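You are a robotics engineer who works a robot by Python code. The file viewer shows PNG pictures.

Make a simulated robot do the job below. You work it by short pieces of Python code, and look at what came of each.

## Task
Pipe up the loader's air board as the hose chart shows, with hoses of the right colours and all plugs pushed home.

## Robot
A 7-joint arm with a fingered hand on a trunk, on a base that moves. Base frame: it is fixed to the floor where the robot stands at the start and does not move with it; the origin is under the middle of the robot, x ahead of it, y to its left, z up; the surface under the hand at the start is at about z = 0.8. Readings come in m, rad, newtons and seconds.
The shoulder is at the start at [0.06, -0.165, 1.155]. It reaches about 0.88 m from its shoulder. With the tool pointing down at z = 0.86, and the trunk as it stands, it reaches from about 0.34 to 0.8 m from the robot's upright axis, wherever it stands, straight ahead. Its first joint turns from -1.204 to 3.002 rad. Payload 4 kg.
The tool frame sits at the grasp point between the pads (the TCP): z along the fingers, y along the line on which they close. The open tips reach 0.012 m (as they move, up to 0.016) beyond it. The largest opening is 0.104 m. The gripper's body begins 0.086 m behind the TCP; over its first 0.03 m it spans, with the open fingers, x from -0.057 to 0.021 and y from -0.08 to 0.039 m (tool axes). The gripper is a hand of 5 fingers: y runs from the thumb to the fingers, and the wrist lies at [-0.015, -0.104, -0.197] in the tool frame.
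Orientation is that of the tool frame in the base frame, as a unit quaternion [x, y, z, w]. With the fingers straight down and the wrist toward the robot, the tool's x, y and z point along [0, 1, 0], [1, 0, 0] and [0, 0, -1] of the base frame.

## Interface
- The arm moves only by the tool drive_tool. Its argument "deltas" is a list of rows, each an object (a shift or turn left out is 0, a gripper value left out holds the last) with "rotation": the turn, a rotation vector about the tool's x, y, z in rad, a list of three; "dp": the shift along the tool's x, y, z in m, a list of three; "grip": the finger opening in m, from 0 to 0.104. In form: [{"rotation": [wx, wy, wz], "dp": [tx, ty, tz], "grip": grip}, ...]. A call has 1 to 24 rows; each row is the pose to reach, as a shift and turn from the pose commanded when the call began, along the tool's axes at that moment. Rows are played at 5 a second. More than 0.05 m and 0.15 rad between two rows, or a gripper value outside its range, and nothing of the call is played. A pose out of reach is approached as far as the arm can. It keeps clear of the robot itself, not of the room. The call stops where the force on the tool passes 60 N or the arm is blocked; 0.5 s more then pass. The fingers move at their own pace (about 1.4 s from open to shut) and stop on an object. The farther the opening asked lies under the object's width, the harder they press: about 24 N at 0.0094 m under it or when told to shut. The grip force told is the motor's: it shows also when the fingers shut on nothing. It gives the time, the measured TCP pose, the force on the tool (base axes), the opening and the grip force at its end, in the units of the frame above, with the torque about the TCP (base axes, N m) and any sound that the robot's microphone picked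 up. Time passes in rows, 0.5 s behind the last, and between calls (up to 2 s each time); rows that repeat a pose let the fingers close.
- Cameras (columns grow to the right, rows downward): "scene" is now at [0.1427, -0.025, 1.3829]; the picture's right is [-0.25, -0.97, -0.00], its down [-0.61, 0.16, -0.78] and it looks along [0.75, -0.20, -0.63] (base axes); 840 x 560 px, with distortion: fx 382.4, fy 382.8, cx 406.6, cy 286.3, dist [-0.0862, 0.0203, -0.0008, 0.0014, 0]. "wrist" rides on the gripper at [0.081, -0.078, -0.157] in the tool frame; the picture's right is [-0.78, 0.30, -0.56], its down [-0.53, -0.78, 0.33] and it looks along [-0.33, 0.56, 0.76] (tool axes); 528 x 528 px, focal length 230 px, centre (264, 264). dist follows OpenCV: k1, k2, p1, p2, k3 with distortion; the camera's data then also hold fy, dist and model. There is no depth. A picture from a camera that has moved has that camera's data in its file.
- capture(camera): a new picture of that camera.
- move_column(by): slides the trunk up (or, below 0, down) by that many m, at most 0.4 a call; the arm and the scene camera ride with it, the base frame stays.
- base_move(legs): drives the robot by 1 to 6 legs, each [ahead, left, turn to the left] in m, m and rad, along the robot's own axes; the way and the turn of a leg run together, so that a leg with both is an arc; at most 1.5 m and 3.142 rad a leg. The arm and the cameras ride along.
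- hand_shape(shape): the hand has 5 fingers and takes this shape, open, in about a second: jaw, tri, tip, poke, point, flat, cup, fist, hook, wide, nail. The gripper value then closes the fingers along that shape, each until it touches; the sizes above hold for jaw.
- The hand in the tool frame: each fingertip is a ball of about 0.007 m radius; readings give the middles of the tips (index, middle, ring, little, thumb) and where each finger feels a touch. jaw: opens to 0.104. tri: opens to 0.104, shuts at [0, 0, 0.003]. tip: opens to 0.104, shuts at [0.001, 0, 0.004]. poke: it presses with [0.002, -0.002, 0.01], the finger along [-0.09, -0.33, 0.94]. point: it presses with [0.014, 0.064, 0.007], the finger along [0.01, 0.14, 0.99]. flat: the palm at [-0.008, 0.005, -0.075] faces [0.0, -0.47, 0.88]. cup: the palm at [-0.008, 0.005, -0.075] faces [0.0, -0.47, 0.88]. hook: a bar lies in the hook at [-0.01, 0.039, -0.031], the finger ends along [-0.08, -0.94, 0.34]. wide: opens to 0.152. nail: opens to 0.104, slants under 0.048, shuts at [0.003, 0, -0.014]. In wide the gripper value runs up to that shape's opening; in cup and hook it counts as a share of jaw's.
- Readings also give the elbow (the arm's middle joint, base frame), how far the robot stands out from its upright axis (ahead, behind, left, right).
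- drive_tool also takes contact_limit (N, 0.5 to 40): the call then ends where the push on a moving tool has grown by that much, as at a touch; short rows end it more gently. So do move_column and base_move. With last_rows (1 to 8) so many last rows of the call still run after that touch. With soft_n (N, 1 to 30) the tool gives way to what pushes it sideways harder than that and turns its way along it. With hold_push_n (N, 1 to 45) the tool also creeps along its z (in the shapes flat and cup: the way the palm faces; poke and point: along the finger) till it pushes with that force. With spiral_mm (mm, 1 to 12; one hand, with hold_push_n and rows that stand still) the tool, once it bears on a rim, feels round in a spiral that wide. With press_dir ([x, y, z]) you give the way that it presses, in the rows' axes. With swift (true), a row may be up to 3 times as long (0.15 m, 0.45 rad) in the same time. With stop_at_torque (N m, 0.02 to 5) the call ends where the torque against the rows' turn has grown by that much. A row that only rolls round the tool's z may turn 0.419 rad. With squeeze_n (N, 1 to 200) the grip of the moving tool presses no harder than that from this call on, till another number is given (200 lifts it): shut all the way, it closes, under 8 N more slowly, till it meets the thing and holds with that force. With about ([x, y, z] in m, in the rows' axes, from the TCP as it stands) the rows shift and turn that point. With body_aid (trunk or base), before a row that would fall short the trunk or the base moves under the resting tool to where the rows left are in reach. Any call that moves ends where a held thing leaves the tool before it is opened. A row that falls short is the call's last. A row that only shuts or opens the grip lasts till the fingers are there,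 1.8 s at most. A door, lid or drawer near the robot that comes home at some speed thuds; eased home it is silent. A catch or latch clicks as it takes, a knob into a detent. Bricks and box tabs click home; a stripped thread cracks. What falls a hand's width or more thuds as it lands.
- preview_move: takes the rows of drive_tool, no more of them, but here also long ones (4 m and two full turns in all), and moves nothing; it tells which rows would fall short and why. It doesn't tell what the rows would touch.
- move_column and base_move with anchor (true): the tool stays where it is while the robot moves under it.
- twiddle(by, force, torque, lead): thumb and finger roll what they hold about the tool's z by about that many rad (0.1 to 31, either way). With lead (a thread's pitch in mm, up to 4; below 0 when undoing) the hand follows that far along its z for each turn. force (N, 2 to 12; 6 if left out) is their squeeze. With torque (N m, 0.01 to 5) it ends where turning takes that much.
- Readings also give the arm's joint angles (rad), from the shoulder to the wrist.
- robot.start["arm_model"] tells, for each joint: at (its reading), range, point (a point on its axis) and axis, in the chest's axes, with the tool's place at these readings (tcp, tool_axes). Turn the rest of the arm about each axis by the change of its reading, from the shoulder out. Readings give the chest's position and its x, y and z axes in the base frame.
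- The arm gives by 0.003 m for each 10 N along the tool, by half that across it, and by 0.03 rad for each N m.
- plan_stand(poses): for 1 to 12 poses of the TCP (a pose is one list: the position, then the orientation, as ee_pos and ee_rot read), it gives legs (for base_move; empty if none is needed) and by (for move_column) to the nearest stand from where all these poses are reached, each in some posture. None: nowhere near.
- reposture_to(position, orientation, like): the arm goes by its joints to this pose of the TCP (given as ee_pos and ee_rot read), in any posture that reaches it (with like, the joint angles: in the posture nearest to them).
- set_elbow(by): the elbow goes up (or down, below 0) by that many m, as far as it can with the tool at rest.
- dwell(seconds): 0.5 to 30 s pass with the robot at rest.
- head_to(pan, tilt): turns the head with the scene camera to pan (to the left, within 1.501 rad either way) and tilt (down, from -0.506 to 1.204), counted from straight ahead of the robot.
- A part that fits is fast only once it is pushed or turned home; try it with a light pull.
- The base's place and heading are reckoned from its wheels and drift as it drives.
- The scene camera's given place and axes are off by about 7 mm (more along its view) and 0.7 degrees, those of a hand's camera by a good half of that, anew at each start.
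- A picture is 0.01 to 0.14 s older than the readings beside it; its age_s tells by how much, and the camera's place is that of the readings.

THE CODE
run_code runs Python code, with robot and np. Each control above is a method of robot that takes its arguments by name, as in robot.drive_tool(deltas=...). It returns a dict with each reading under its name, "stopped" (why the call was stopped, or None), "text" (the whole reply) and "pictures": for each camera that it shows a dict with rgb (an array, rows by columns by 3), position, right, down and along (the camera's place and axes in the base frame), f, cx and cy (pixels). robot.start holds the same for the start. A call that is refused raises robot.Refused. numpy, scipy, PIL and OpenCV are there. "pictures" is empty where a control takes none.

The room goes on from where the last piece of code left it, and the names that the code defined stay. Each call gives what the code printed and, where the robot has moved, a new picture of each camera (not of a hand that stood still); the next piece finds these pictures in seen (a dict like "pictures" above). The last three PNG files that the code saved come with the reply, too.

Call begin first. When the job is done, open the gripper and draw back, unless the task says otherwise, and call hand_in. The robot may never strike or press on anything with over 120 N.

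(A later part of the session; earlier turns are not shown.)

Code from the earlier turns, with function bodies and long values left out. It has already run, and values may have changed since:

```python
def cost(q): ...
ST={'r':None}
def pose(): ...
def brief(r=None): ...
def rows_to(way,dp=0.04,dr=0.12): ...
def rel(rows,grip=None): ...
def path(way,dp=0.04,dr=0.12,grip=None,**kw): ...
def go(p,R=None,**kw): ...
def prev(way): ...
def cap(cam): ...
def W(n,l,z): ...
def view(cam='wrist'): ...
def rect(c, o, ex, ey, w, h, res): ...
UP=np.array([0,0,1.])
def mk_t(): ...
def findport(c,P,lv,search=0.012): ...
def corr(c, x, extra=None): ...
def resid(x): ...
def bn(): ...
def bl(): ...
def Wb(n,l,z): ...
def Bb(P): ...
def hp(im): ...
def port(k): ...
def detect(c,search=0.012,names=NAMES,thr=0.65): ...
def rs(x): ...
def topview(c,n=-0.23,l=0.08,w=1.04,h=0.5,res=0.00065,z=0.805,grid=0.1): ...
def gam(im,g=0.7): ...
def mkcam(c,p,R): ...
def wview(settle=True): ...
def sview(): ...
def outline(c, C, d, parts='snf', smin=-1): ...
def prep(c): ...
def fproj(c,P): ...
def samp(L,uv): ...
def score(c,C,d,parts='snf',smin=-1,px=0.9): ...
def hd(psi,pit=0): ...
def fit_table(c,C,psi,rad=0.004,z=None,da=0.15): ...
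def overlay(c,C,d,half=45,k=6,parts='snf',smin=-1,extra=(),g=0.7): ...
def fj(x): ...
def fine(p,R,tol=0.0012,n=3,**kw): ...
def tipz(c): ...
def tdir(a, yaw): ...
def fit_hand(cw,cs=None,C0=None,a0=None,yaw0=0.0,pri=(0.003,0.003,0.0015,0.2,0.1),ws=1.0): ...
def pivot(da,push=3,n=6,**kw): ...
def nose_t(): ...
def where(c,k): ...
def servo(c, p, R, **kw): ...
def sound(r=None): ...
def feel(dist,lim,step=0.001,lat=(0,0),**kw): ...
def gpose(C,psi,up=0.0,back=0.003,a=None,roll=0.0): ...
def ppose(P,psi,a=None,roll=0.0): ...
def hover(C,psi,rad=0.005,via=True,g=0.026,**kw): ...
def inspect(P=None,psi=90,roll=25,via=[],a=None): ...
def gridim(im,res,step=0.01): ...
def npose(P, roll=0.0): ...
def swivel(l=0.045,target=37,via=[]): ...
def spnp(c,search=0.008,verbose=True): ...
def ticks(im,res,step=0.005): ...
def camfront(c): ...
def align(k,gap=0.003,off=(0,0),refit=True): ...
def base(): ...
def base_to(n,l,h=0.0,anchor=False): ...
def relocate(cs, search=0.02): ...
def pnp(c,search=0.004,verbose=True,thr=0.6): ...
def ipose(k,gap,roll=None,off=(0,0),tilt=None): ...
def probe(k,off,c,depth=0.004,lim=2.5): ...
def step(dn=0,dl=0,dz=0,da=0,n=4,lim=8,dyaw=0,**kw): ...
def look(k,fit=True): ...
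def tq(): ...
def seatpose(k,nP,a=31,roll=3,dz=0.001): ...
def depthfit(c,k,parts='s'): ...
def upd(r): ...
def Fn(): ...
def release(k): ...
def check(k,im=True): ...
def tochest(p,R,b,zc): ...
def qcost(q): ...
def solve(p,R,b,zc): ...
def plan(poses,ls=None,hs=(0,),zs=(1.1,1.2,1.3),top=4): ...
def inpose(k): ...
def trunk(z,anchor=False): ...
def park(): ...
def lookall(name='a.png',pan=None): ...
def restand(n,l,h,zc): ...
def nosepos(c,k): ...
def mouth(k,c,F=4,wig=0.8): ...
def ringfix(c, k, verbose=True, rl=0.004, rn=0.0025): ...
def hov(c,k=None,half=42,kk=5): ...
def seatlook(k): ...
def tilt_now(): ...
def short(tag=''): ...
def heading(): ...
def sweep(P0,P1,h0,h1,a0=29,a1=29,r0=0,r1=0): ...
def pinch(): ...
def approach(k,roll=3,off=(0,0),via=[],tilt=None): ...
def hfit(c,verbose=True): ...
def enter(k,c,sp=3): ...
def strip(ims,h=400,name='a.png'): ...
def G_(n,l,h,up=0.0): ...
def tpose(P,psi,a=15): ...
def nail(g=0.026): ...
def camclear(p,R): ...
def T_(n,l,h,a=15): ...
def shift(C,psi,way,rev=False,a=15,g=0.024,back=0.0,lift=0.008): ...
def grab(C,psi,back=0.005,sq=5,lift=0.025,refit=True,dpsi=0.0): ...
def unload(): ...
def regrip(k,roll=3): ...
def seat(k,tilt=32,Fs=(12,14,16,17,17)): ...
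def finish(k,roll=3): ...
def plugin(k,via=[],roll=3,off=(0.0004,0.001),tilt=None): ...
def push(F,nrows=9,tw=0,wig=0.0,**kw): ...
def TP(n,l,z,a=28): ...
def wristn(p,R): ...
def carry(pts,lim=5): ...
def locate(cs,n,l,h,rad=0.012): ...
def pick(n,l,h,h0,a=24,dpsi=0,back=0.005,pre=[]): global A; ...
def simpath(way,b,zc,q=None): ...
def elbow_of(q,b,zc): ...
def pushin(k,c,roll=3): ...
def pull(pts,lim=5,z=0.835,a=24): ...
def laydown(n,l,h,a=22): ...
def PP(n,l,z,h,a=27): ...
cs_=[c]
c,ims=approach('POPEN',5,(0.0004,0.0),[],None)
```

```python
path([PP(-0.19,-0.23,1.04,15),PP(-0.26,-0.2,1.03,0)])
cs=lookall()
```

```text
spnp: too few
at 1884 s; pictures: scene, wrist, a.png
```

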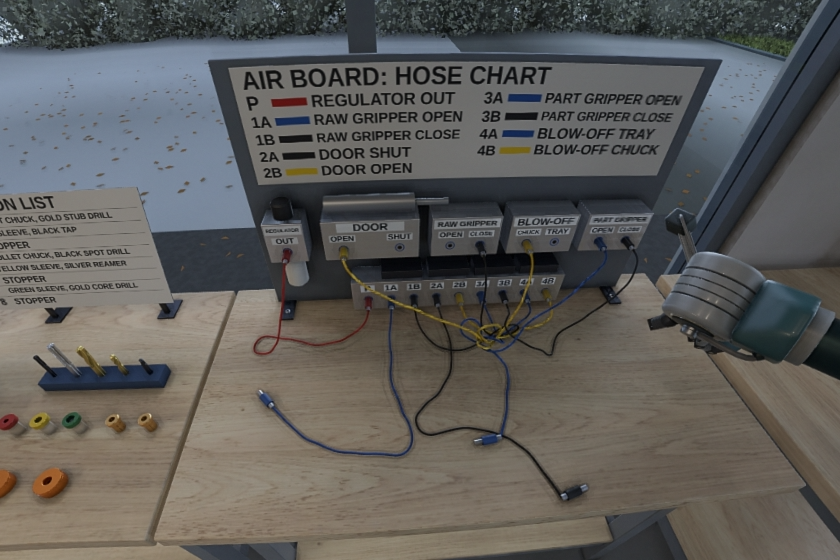

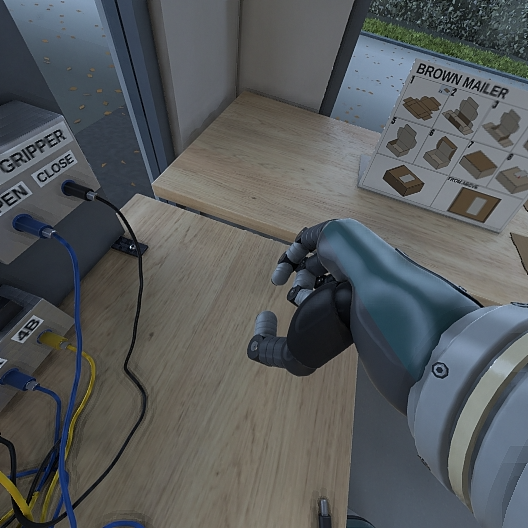

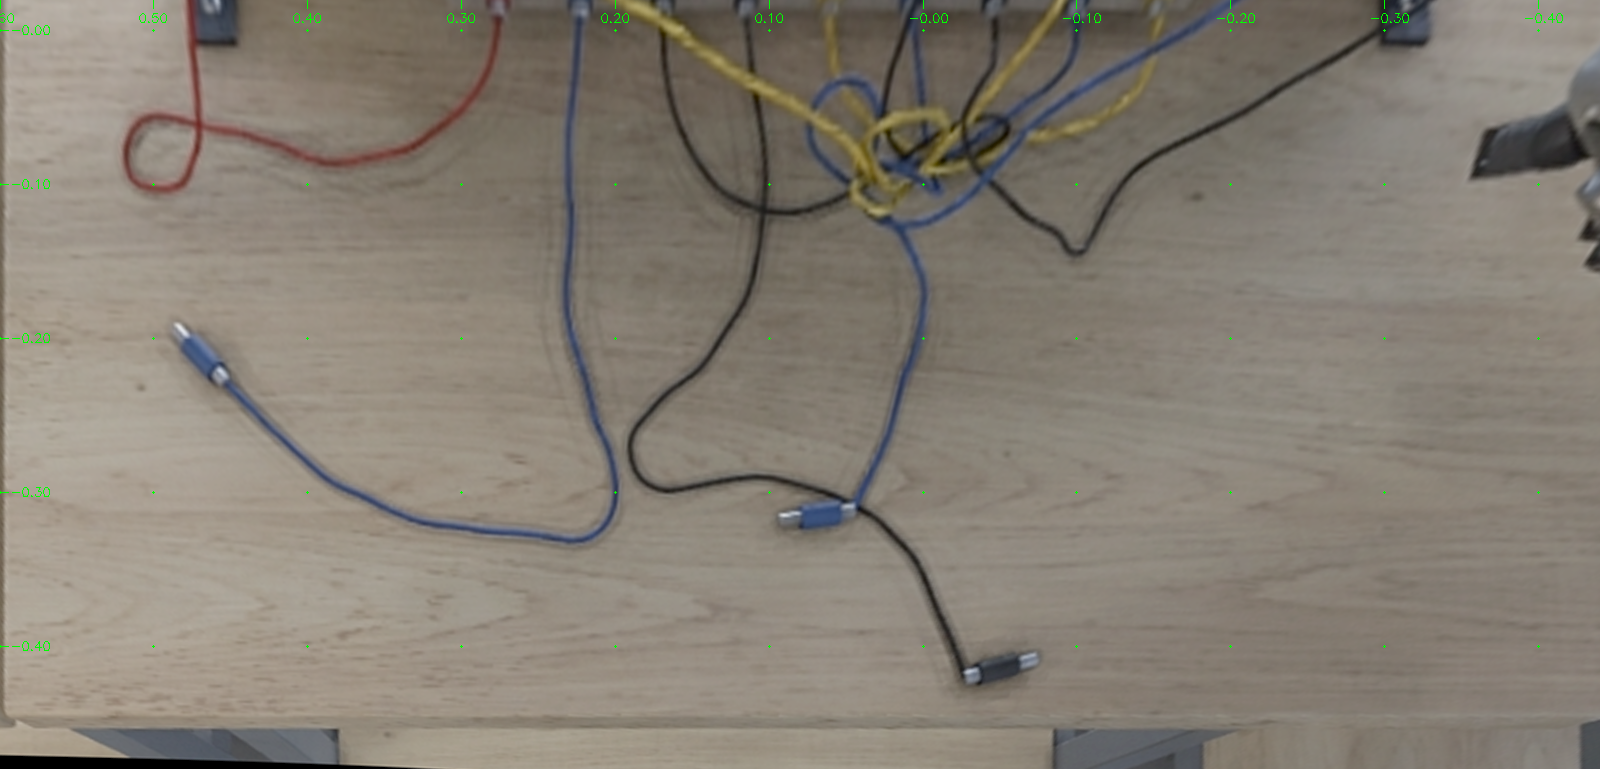

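```python
C,psi,hh=locate(cs,-0.315,0.068,98)
w1=sweep(pinch(),C+0.09*UP,0,hh-180,27,15)
wy=[(-0.335,0.065,140,0.016),(-0.34,0.015,180,0.02),(-0.33,-0.05,205,0.014),(-0.31,-0.11,220,0.004)]
t=prev(w1+[T_(-0.318,0.087,hh-180)]+[T_(n,l,h-180) for n,l,h,z in wy]);print(t.split('\n')[0],[wristn(*w).tolist() for w in w1])
if t.startswith('every') and path(w1):
    ok,im=shift(C,psi,wy,rev=True,g=0.018,back=-0.0165,lift=0.008)
    print(ok);strip([im],400,'b.png')
    go(*PP(-0.28,-0.25,0.98,0));cs=lookall()
```

```text
plug [-0.315  0.067] 97.3 8.3
would fall short: row 8 (row 8: joint 3, 5 at its end (1 is at the shoulder); short by 0.053 m and 0.227 rad; another posture of the arm reaches the last pose; with body_aid the robot looks for a place from which the rows are in reach) [[-0.309, 0.021, 1.148], [-0.256, 0.1, 1.109], [-0.221, 0.144, 1.069]]
at 1884 s; pictures: scene, wrist
```

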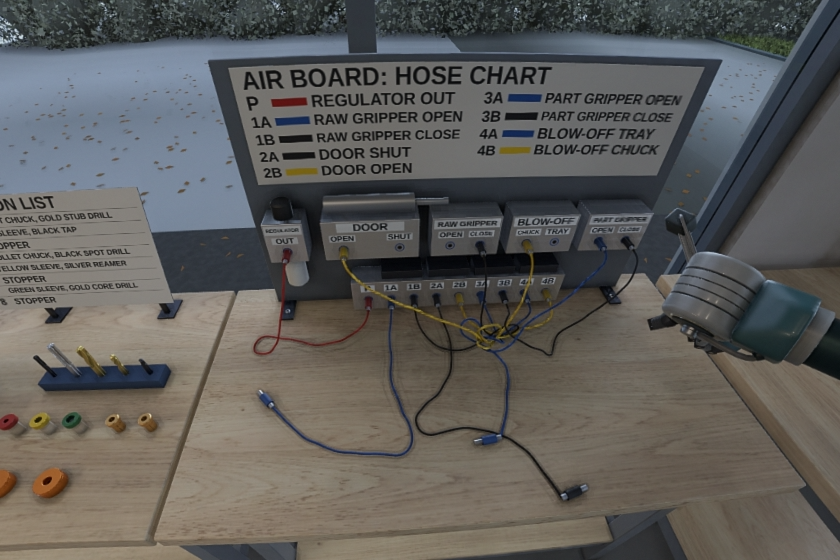

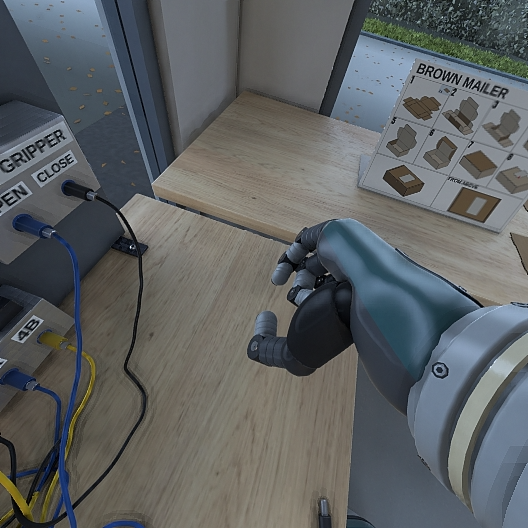

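```python
wy=[(-0.335,0.065,135,0.016),(-0.335,0.015,170,0.02),(-0.32,-0.06,192,0.014),(-0.295,-0.14,200,0.004)]
t=prev(w1+[T_(-0.318,0.087,hh-180)]+[T_(n,l,h-180) for n,l,h,z in wy]);print(t.split('\n')[0])
if t.startswith('every') and path(w1):
    ok,im=shift(C,psi,wy,rev=True,g=0.018,back=-0.0165,lift=0.008)
    print(ok);strip([im],400,'b.png')
    go(*PP(-0.28,-0.27,0.98,0));cs=lookall()
```

```text
every row is in reach
fit [-0.3152  0.0694  0.807 ] 97.0 8.0
down | t 1900.1 F [0.4 0.2 2.8] w 0.0177 gf 0.1 ----x
shut | t 1901.9 F [ 0.6 -0.   3. ] w 0.0016 gf 4.0 x---x
moved | t 1907.7 F [-1.6  1.   0.2] w 0.0002 gf 3.8 x---x
True
spnp: too few
at 1913 s; pictures: scene, wrist, b.png, a.png
```

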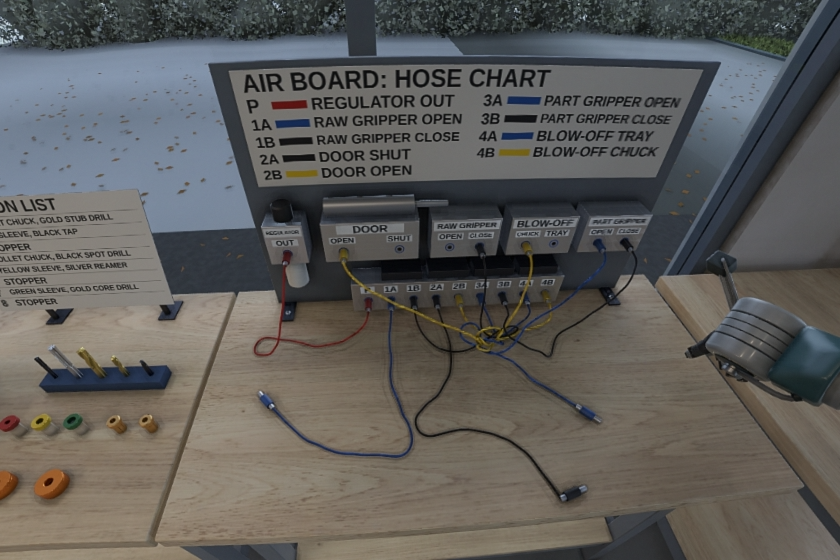

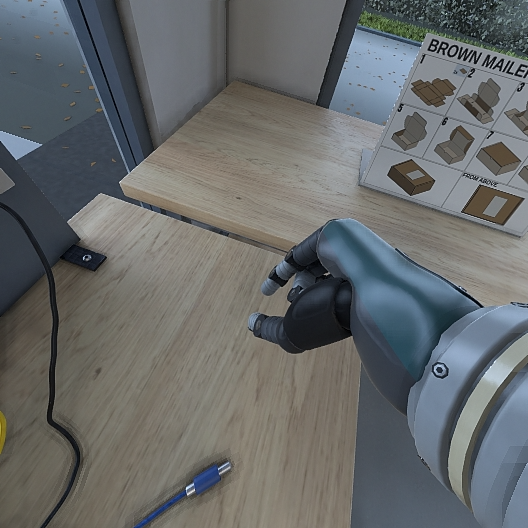

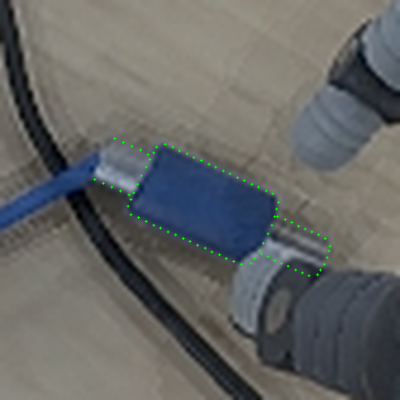

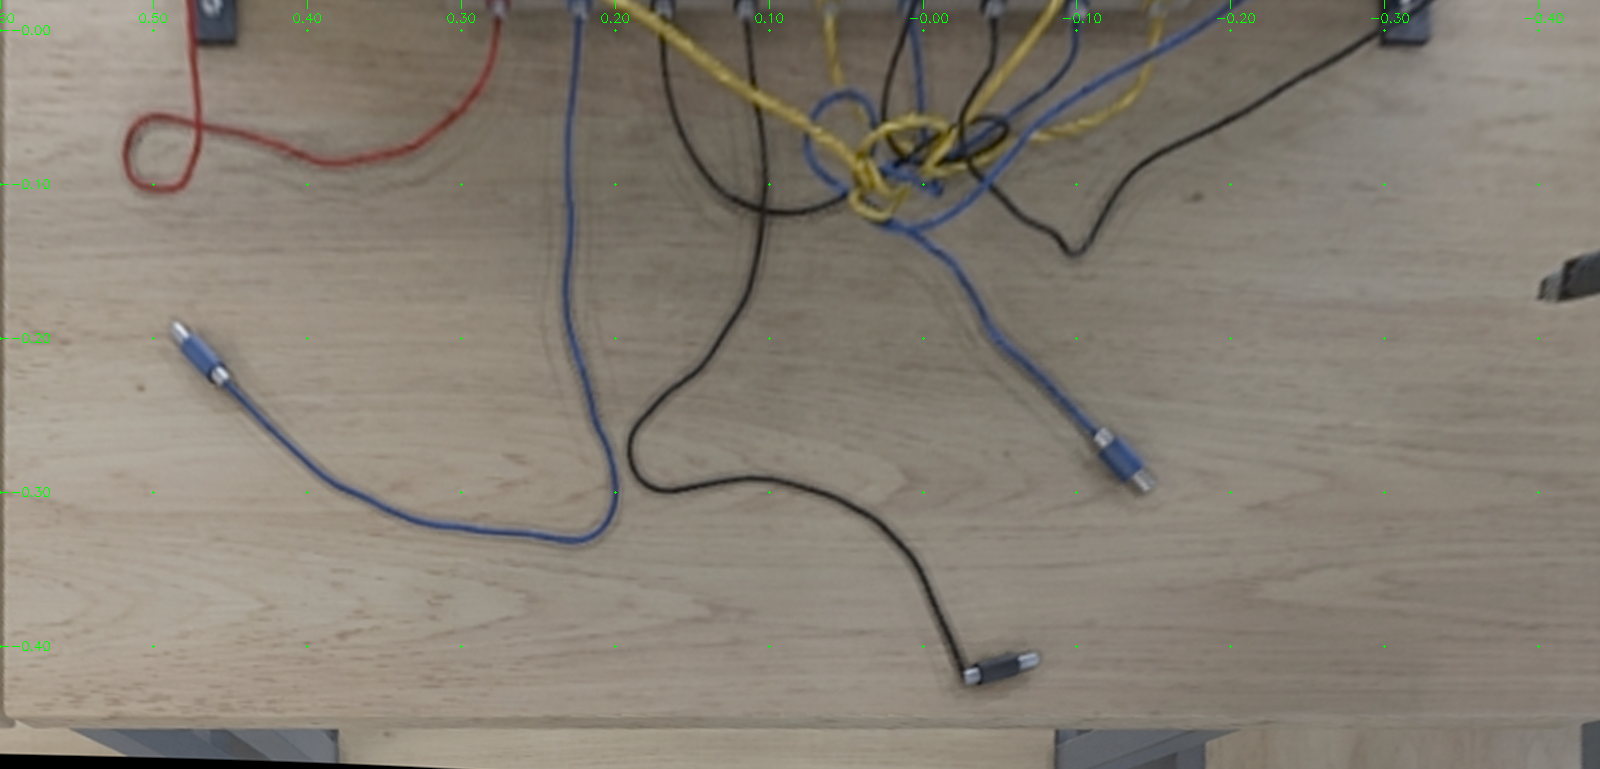

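```python
C,psi,hh=locate(cs,-0.413,-0.05,-75)
w1=sweep(pinch(),C+0.09*UP,0,hh,27,15)
wy=[(-0.408,-0.072,-100,0.004),(-0.395,-0.09,-125,0.004)]
t=prev(w1+[T_(-0.413,-0.05,hh)]+[T_(n,l,h) for n,l,h,z in wy]);print(t.split('\n')[0])
if t.startswith('every') and path(w1):
    ok,im=shift(C,psi,wy,g=0.022,back=-0.005,lift=0.004)
    print(ok);strip([im],400,'b.png')
    go(*PP(-0.32,-0.25,0.95,-100));nail();cs=lookall()
```

```text
plug [-0.415 -0.047] -74.8 7.1
every row is in reach
fit [-0.4147 -0.045   0.807 ] -75.6 5.3
down | t 1925.7 F [-0.   0.1  3.1] w 0.0217 gf 0.1 ----x
shut | t 1928.2 F [-0.   0.1  2.7] w 0.0098 gf 3.9 x---x
moved | t 1930.9 F [-1.5  0.2  0.2] w 0.0109 gf 2.5 x---x
True
spnp: too few
at 1940 s; pictures: scene, wrist, b.png, a.png
```

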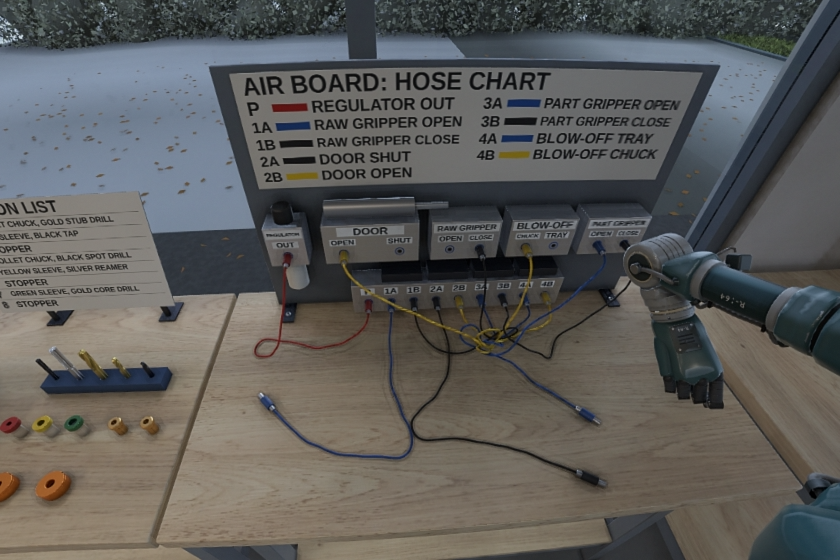

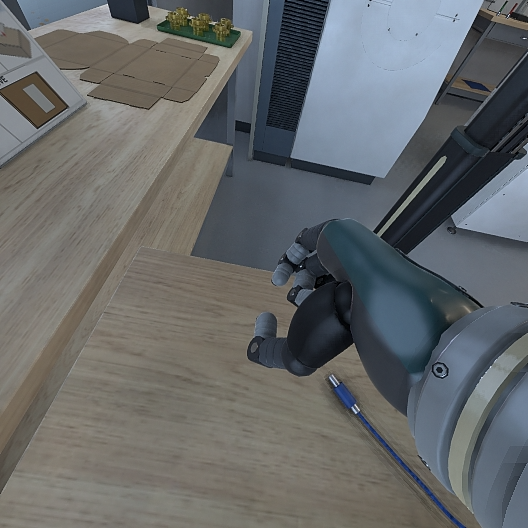

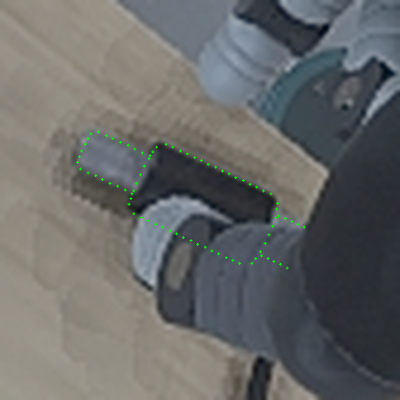

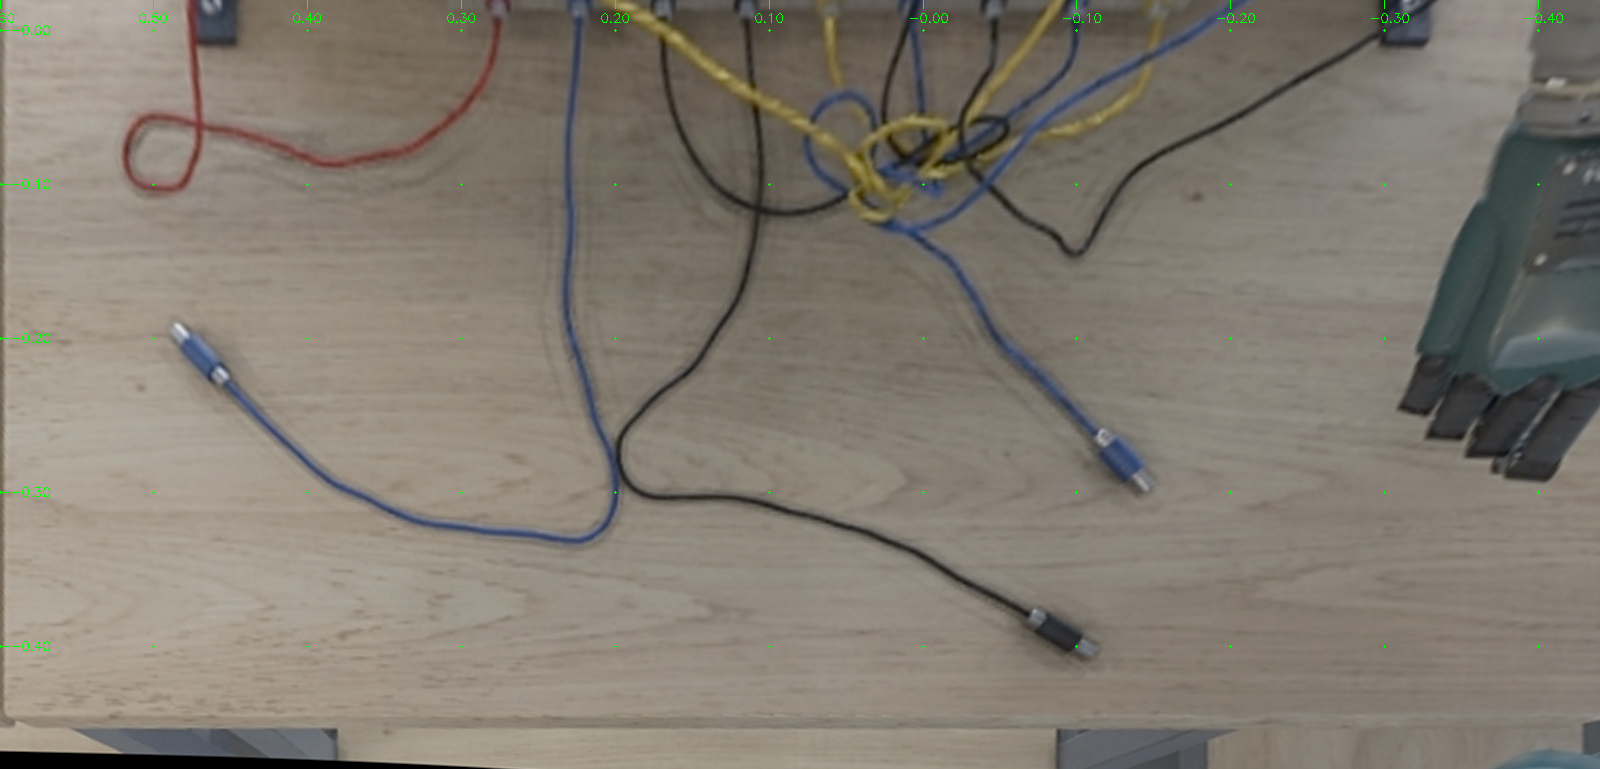

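```python
ok=pick(-0.278,-0.129,-140,-100,back=0.005);print(ok,ST['r']['joint angles'])
if ok:
    print(pull([(-0.295,-0.16,-132),(-0.312,-0.19,-128),(-0.328,-0.215,-128),(-0.342,-0.235,-128)],lim=3.5,z=0.85))
    c=wview(False);hfit(c);strip([hov(c,kk=5)],400,'b.png');cs=lookall()
```

```text
spnp: too few
plug [-0.279 -0.128] -136.6 7.4
every row is in reach [[-0.142, -0.141, 1.037]]
fit [-0.2788 -0.127   0.807 ] -136.4 7.9
fit [-0.2791 -0.1277  0.807 ] -135.7 7.9
down | t 1950.3 F [0.7 0.3 2.4] w 0.0267 gf 0.2 ----x
lift (tips z 0.8077) | t 1954.5 F [ 0.2 -0.  -0.3] w 0.0081 gf 5.4 x---x
hand: C [ 8.  -0.4 -8.7] yaw -3.5 sc 7.8
True [1.213, 1.103, -1.778, 1.066, -1.122, 1.714, 1.063]
pull -0.295,-0.16 | t 1957.6 F [ 1.1  0.3 -0.2] w 0.0077 gf 10.9 x---x
pull -0.312,-0.19 | t 1959.4 F [0.8 0.3 0.3] w 0.0077 gf 10.8 x---x
pull -0.328,-0.215 | t 1961.1 F [ 0.5  0.8 -0.6] w 0.0077 gf 10.9 x---x
pull -0.342,-0.235 | t 1962.6 F [1.5 2.6 0.8] w 0.007 gf 24.2 x---x
True
hand: C [ 7.2 -0.4 -9. ] yaw -5.2 sc 8.1
spnp: too few
at 1963 s; pictures: scene, wrist, b.png, a.png
```

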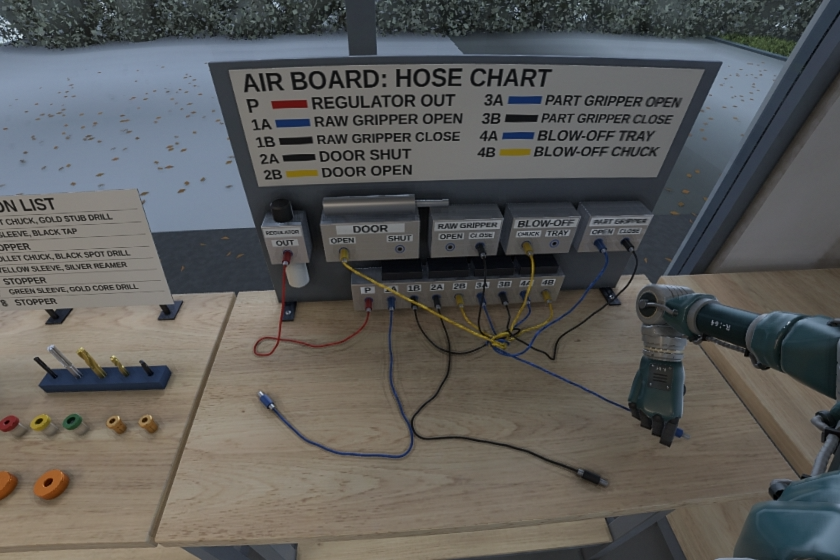

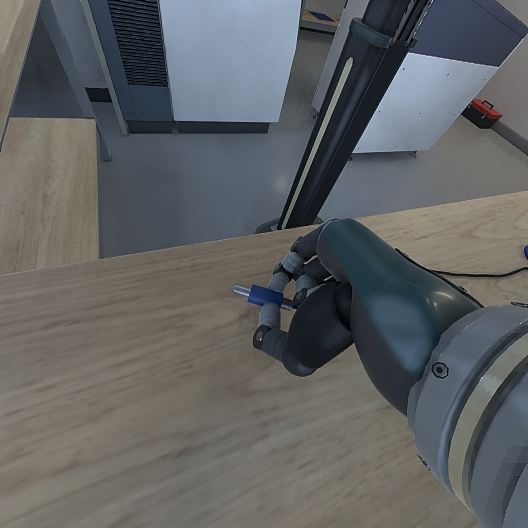

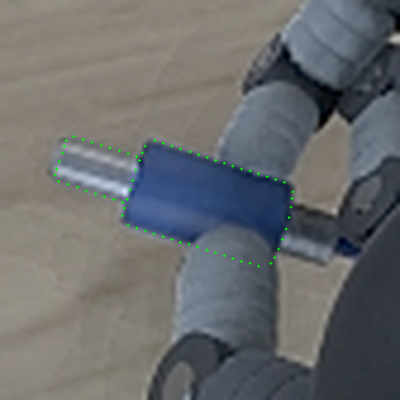

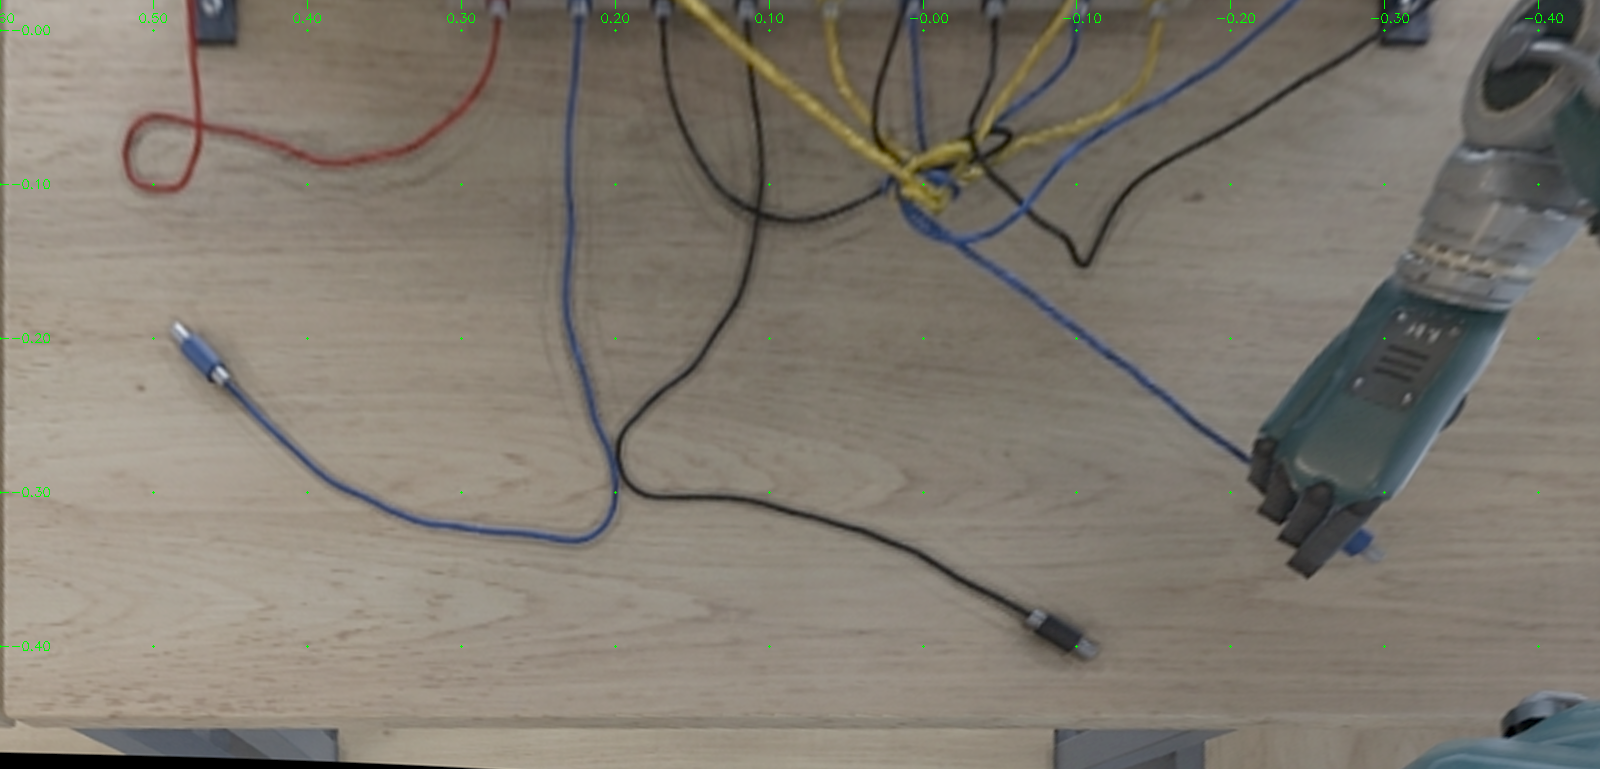

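```python
pts=[(-0.30,-0.19,0.88,-100),(-0.26,-0.14,0.925,-62),(-0.19,-0.115,0.96,-25),(-0.09,-0.112,0.988,0)]
t=prev([PP(*x) for x in pts]+[inpose('TRAY')]);print(t.split('\n')[0],[wristn(*PP(*x)).tolist() for x in pts])
if t.startswith('every'):
    ok=carry(pts,lim=3.5);print(ok,ST['r']['joint angles'])
    if ok:
        c,ims=approach('TRAY',4,(0.0004,0.0003),[],None);short('appr');print(ST['r']['joint angles']);strip(ims,450,'a.png')
```

```text
every row is in reach [[-0.181, -0.111, 1.035], [-0.215, -0.004, 1.08], [-0.236, 0.02, 1.115], [-0.189, -0.009, 1.143]]
at -0.3,-0.19,0.88,-100 | t 1964.1 F [-0.5 -0.3 -0.3] w 0.0064 gf 10.9 x---x
at -0.26,-0.14,0.925,-62 | t 1965.8 F [ 0.3 -0.4  0. ] w 0.0064 gf 11.3 x---x
at -0.19,-0.115,0.96,-25 | t 1967.8 F [ 0.1 -0.1  0.6] w 0.0064 gf 10.3 x---x
at -0.09,-0.112,0.988,0 | t 1969.5 F [-0.  -0.2 -0.6] w 0.0064 gf 10.8 x---x
True [1.55, 1.248, -1.784, 1.705, -2.384, 1.524, -0.597]
pnp 1 dx mm [-0.2  0.1 -0.1] rms 0.01
hand: C [ 9.1 -0.4 -8.2] yaw -4.8 sc 7.5
nose vs TRAY: n,l,z mm [-32.4   0.2   0.5] yaw 0.2 pitch 6.2
ring score 0.179 dl,dn 0.2 -0.5
nose vs TRAY: n,l,z mm [-13.7  -0.8  -0.9] yaw -2.9 pitch 5.7
ring score 0.15 dl,dn -0.2 -0.8
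nose vs TRAY: n,l,z mm [-4.8 -0.2  0.2] yaw -0.3 pitch 5.9
cam front -0.0192
appr | t 1973.9 F [-0.2 -0.2 -0. ] w 0.0064 gf 9.0 x---x
[1.538, 1.136, -1.742, 1.47, -2.295, 1.433, -0.667]
at 1974 s; pictures: scene, wrist, a.png
```

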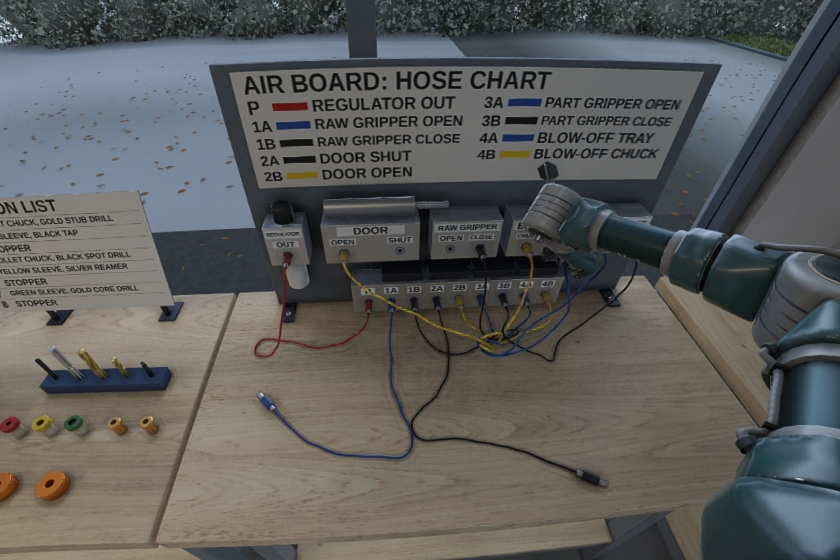

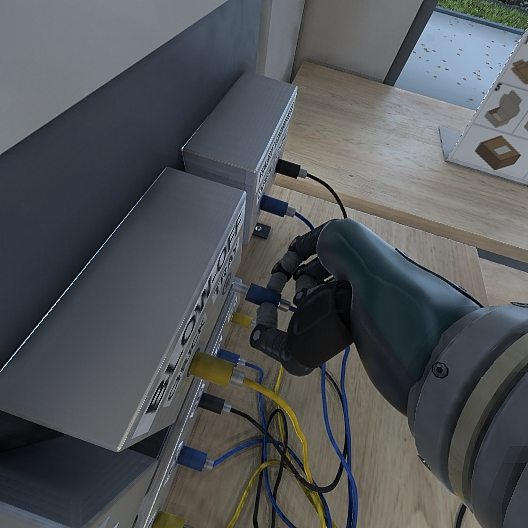

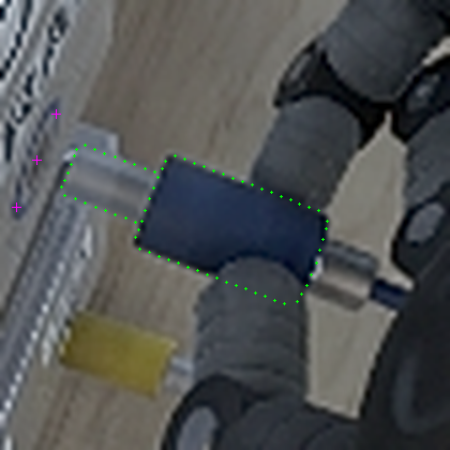

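```python
pushin('TRAY',c,4)
```

```text
feel moved [ 5.3 -0.3  0.4] stop=True | t 1976.1 F [-0.5 -0.1  0.5] w 0.0064 gf 14.6 x---x
   >> 1980.0 the tool went since the first touch: [0.0083, -0.0014, 0.001]
stopped in row 4: it sank and bears again, or is held from two sides; the commanded pose i | t 1980.0 F [-4.  -0.1  0.1] w 0.0064 gf 23.9 x---x
hand: C [ 6.9 -0.5 -9.1] yaw -4.6 sc 7.5
nose vs TRAY: n,l,z mm [6.4 1.4 2.9] yaw 2.5 pitch 7.5
after entry: gap 6.6 sc 7.4 hand sc 7.7
   gap 6.8 sc 6.9 pinch [-25.    0.6   2.1] tq [-0.  0. -0.] cam -0.0095
push 12: [ 1.6 -1.4  0.5]  | t 1983.7 F [-10.    1.4  -0.2] w 0.0068 gf 24.4 x---x
   gap 5.0 sc 6.9 pinch [-23.1  -0.    2.5] tq [-0.01  0.02  0.07] cam -0.0075
   >> 1987.4 heard: snap
push 14: [ 4.3 -0.6  0.4]  | t 1987.4 F [-12.6   2.8   2.6] w 0.0068 gf 23.7 x---x
   gap 1.0 sc 7.9 pinch [-18.2   0.4   2.5] tq [-0.03  0.02  0.02] cam -0.003
push 15: [-0.3 -0.9  0.6]  | t 1989.5 F [-15.    3.2   2.3] w 0.0064 gf 23.8 x---x
   gap 1.2 sc 6.9 pinch [-18.    0.    2.7] tq [-0.03  0.04  0.03] cam -0.0029
step [-1.3 -0.5  0.2] stop=False | t 1990.4 F [-5.4  3.2  2.7] w 0.0063 gf 23.6 x---x
step [-0.2  1.  -0.9] stop=False | t 1991.1 F [-1.6  1.2  2.5] w 0.0063 gf 23.9 x---x
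released | t 1994.7 F [0.6 0.  0.7] w 0.0199 gf 0.1 
pnp: no ports
CHECK TRAY gap -2.0 sc 5.4
TRAY OK
at 1996 s; pictures: scene, wrist, a.png
```

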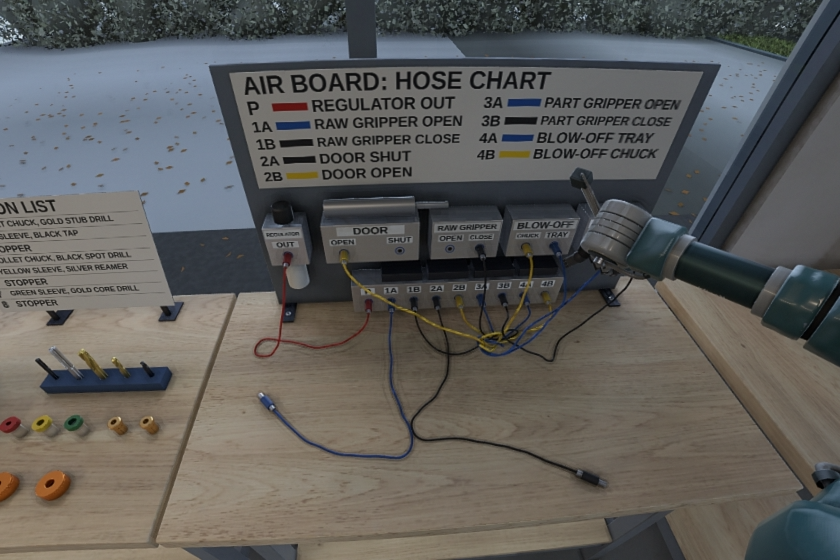

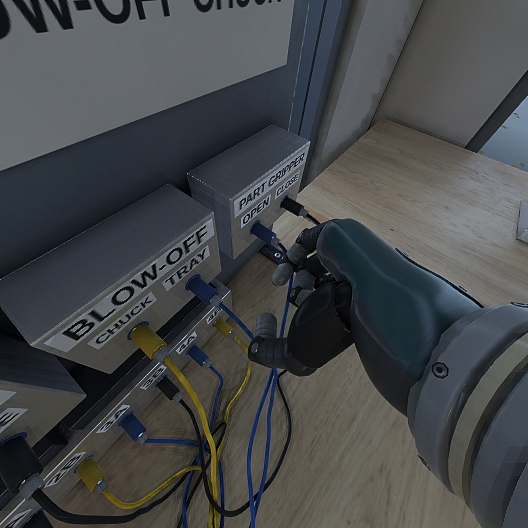

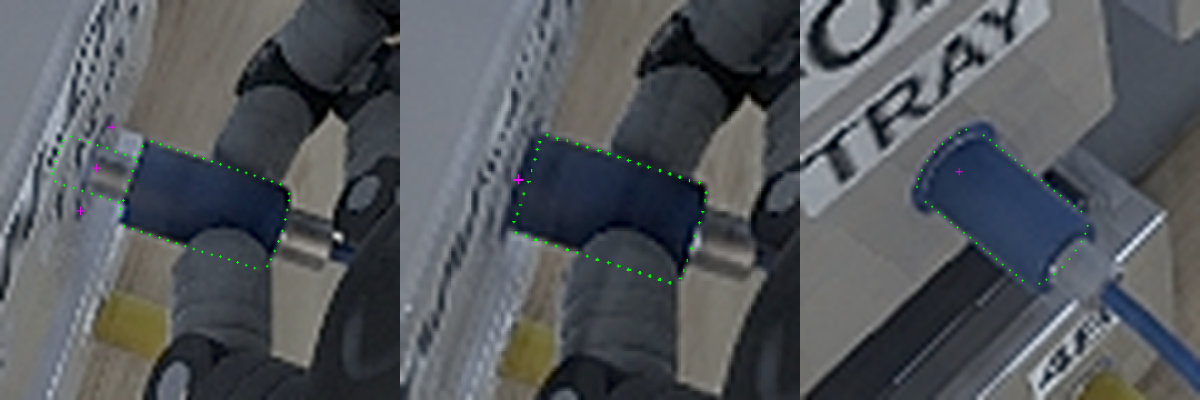

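```python
go(*PP(-0.2,-0.1,1.04,15))
cs_=[]
for x in [(-0.17,0.08,1.02,25),(-0.13,0.14,1.03,10),(-0.16,0.2,1.0,15)]:
    go(*PP(*x));cs_.append(wview())
print([[k for k,_ in detect(v,0.012)] for v in cs_]);relocate(cs_,search=0.012)
go(*PP(-0.3,0.05,0.98,0))
ok=pick(-0.39,-0.091,-122,0,back=0.005);print(ok,ST['r']['joint angles'])
```

```text
[['ROPEN'], ['DSHUT', 'ROPEN'], ['DSHUT', 'ROPEN']]
relocate 5 [-0.1 -0.3 -1.1] rms 0.58
relocate 5 [-0.   0.  -0.1] rms 0.58
spnp: too few
plug [-0.392 -0.088] -121.1 6.3
every row is in reach [[-0.355, 0.154, 1.107], [-0.303, 0.115, 1.084], [-0.265, 0.038, 1.06], [-0.257, -0.063, 1.037]]
fit [-0.3917 -0.0868  0.807 ] -122.2 7.4
fit [-0.3915 -0.087   0.807 ] -122.6 7.2
down | t 2018.3 F [ 0.4 -0.1  2.5] w 0.0263 gf 0.0 -x--x
lift (tips z 0.8084) | t 2023.0 F [-0.1  0.1 -0.3] w 0.0092 gf 5.0 x---x
hand: C [  3.7   0.4 -10.3] yaw -4.3 sc 7.8
True [1.194, 1.311, -1.843, 1.67, -1.281, 1.557, 1.234]
at 2023 s; pictures: scene, wrist, a.png
```

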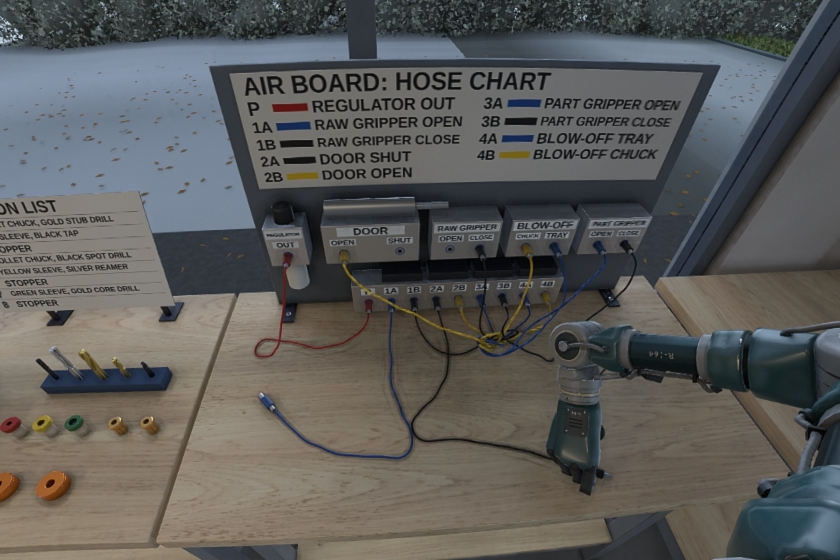

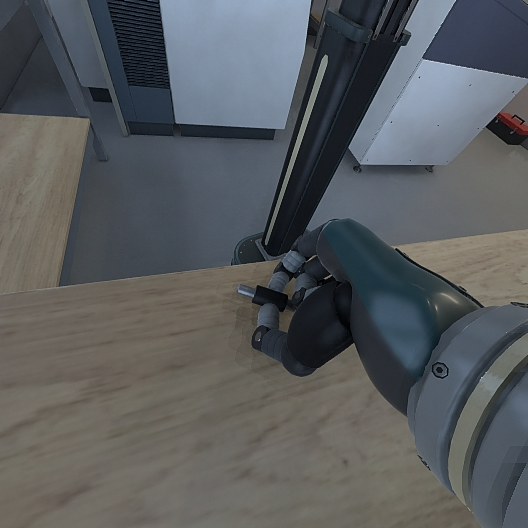

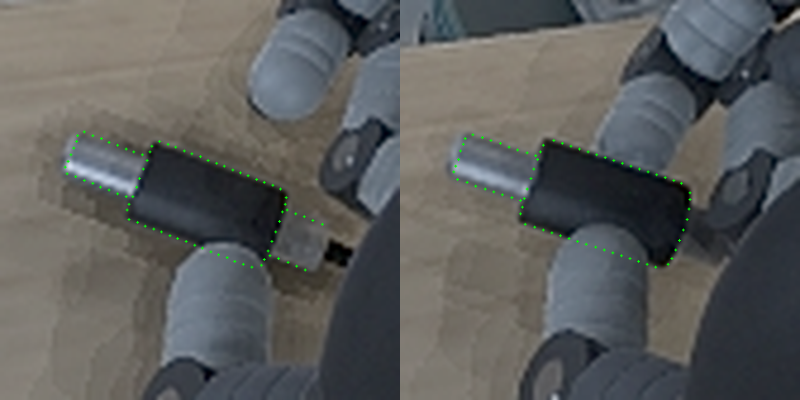

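```python
upd(robot.drive_tool(deltas=[{'grip':0.0}]*2,squeeze_n=24))
pts=[(-0.35,-0.02,0.88,-95),(-0.3,0.07,0.93,-60),(-0.21,0.15,0.97,-25),(-0.09,0.204,0.99,0)]
t=prev([PP(*x) for x in pts]+[inpose('DSHUT')]);print(t.split('\n')[0],[wristn(*PP(*x)).tolist() for x in pts])
if t.startswith('every'):
    ok=carry(pts,lim=3.5);print(ok,ST['r']['joint angles'])
    if ok:
        c,ims=approach('DSHUT',3,(0.0004,0.0005),[],None);short('appr');print(ST['r']['joint angles']);strip(ims,450,'a.png')
```

```text
every row is in reach [[-0.239, 0.069, 1.035], [-0.26, 0.207, 1.085], [-0.256, 0.285, 1.125], [-0.189, 0.307, 1.145]]
at -0.35,-0.02,0.88,-95 | t 2025.1 F [-0.1  0.4 -0.4] w 0.0077 gf 10.5 x---x
at -0.3,0.07,0.93,-60 | t 2027.1 F [-0.   0.6 -0.6] w 0.0077 gf 10.6 x---x
at -0.21,0.15,0.97,-25 | t 2029.1 F [-0.3 -0.4 -0.5] w 0.0074 gf 10.9 x---x
at -0.09,0.204,0.99,0 | t 2030.9 F [-0.4  0.7 -0.1] w 0.0072 gf 10.4 x---x
True [1.799, 0.408, -2.155, 1.527, -1.888, 1.651, -0.052]
pnp 2 dx mm [-0.3  0.7 -0.2] rms 0.02
hand: C [  4.3   0.2 -10.1] yaw -3.9 sc 7.2
nose vs DSHUT: n,l,z mm [-30.8   1.    1.1] yaw -0.6 pitch 6.0
ring score 0.165 dl,dn 0.4 -0.3
nose vs DSHUT: n,l,z mm [-13.7  -2.8  -0.5] yaw -4.9 pitch 5.7
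ring score 0.119 dl,dn -0.6 -0.0
nose vs DSHUT: n,l,z mm [-5.1  3.3  0.7] yaw 4.3 pitch 6.3
ring score 0.079 dl,dn 0.0 1.5
nose vs DSHUT: n,l,z mm [-4.2  0.4  0.7] yaw -0.6 pitch 5.9
cam front -0.0093
appr | t 2037.3 F [ 0.2 -0.   0.2] w 0.0074 gf 8.9 x---x
[1.733, 0.346, -2.121, 1.216, -1.862, 1.58, -0.201]
at 2037 s; pictures: scene, wrist, a.png
```

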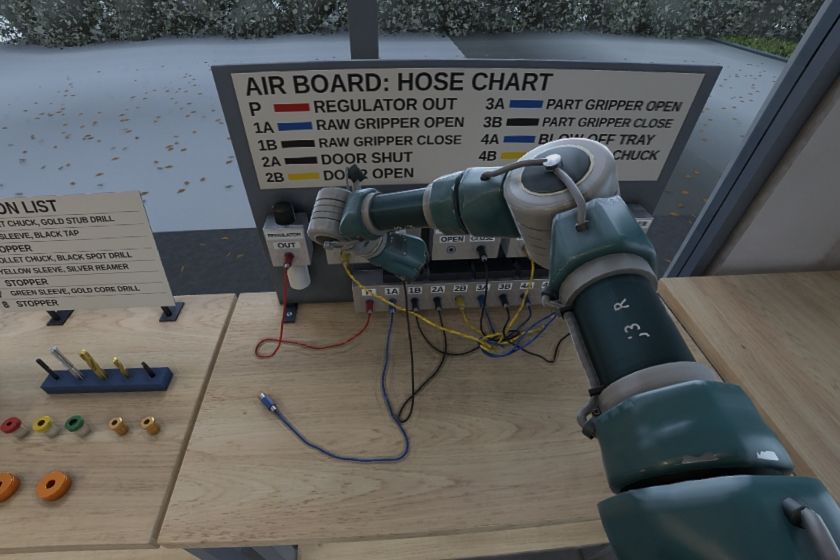

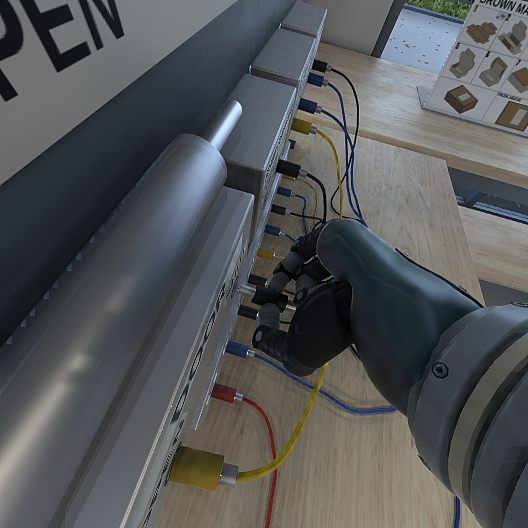

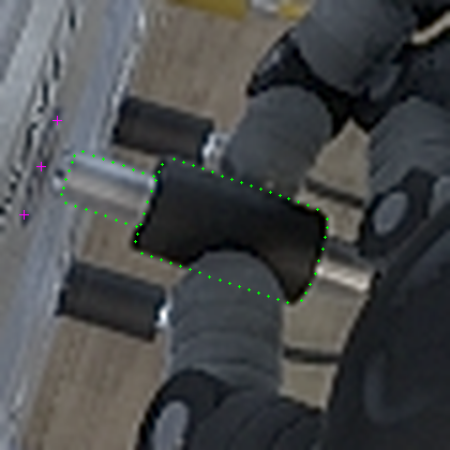

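```python
pushin('DSHUT',c,3)
```

```text
feel moved [ 1.8  0.  -0.6] stop=False | t 2038.8 F [-2.4 -0.2  0.4] w 0.0073 gf 18.0 x---x
   >> 2046.8 the tool went since the first touch: [0.0061, -0.0011, 0.0018]
stopped in row 4: it sank and bears again, or is held from two sides; the commanded pose i | t 2046.8 F [-4.6 -0.3 -0.6] w 0.0069 gf 24.5 x---x
hand: C [  2.2   0.9 -10.9] yaw -4.3 sc 6.2
nose vs DSHUT: n,l,z mm [6.4 1.  1.4] yaw 0.3 pitch 7.3
after entry: gap 6.2 sc 4.6 hand sc 6.3
   gap 6.2 sc 4.0 pinch [-19.8   2.6   1.5] tq [-0.05  0.04  0.  ] cam -0.0013
step [-0.4 -1.2  0.3] stop=False | t 2048.0 F [-4.5  1.6 -2.6] w 0.007 gf 24.5 x---x
   >> 2051.7 heard: snap
push 12: [ 7.  -1.1  2.4]  | t 2051.7 F [-9.7  1.4 -2.8] w 0.0074 gf 24.4 x---x
   gap -0.6 sc 5.6 pinch [-12.5   0.7   3.5] tq [-0.01  0.04  0.03] cam 0.0063
push 15: [0.8 1.2 0.2]  | t 2053.8 F [-16.3   0.3  -1.7] w 0.0076 gf 24.4 x---x
   gap -0.6 sc 7.5 pinch [-11.6   2.    3.2] tq [-0.02  0.06  0.01] cam 0.0072
step [-2.6 -1.9 -1.4] stop=False | t 2054.6 F [-3.9  0.1 -1. ] w 0.0072 gf 24.5 x---x
step [-0.4  0.6  0.7] stop=False | t 2055.2 F [-0.6  1.1 -2.1] w 0.0065 gf 23.7 x---x
released | t 2058.3 F [-0.1 -1.1 -0.6] w 0.0198 gf 0.0 
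pnp 1 dx mm [-0.8  0.3 -0.5] rms 0.03
CHECK DSHUT gap -2.0 sc 4.8
DSHUT OK
at 2060 s; pictures: scene, wrist, a.png
```

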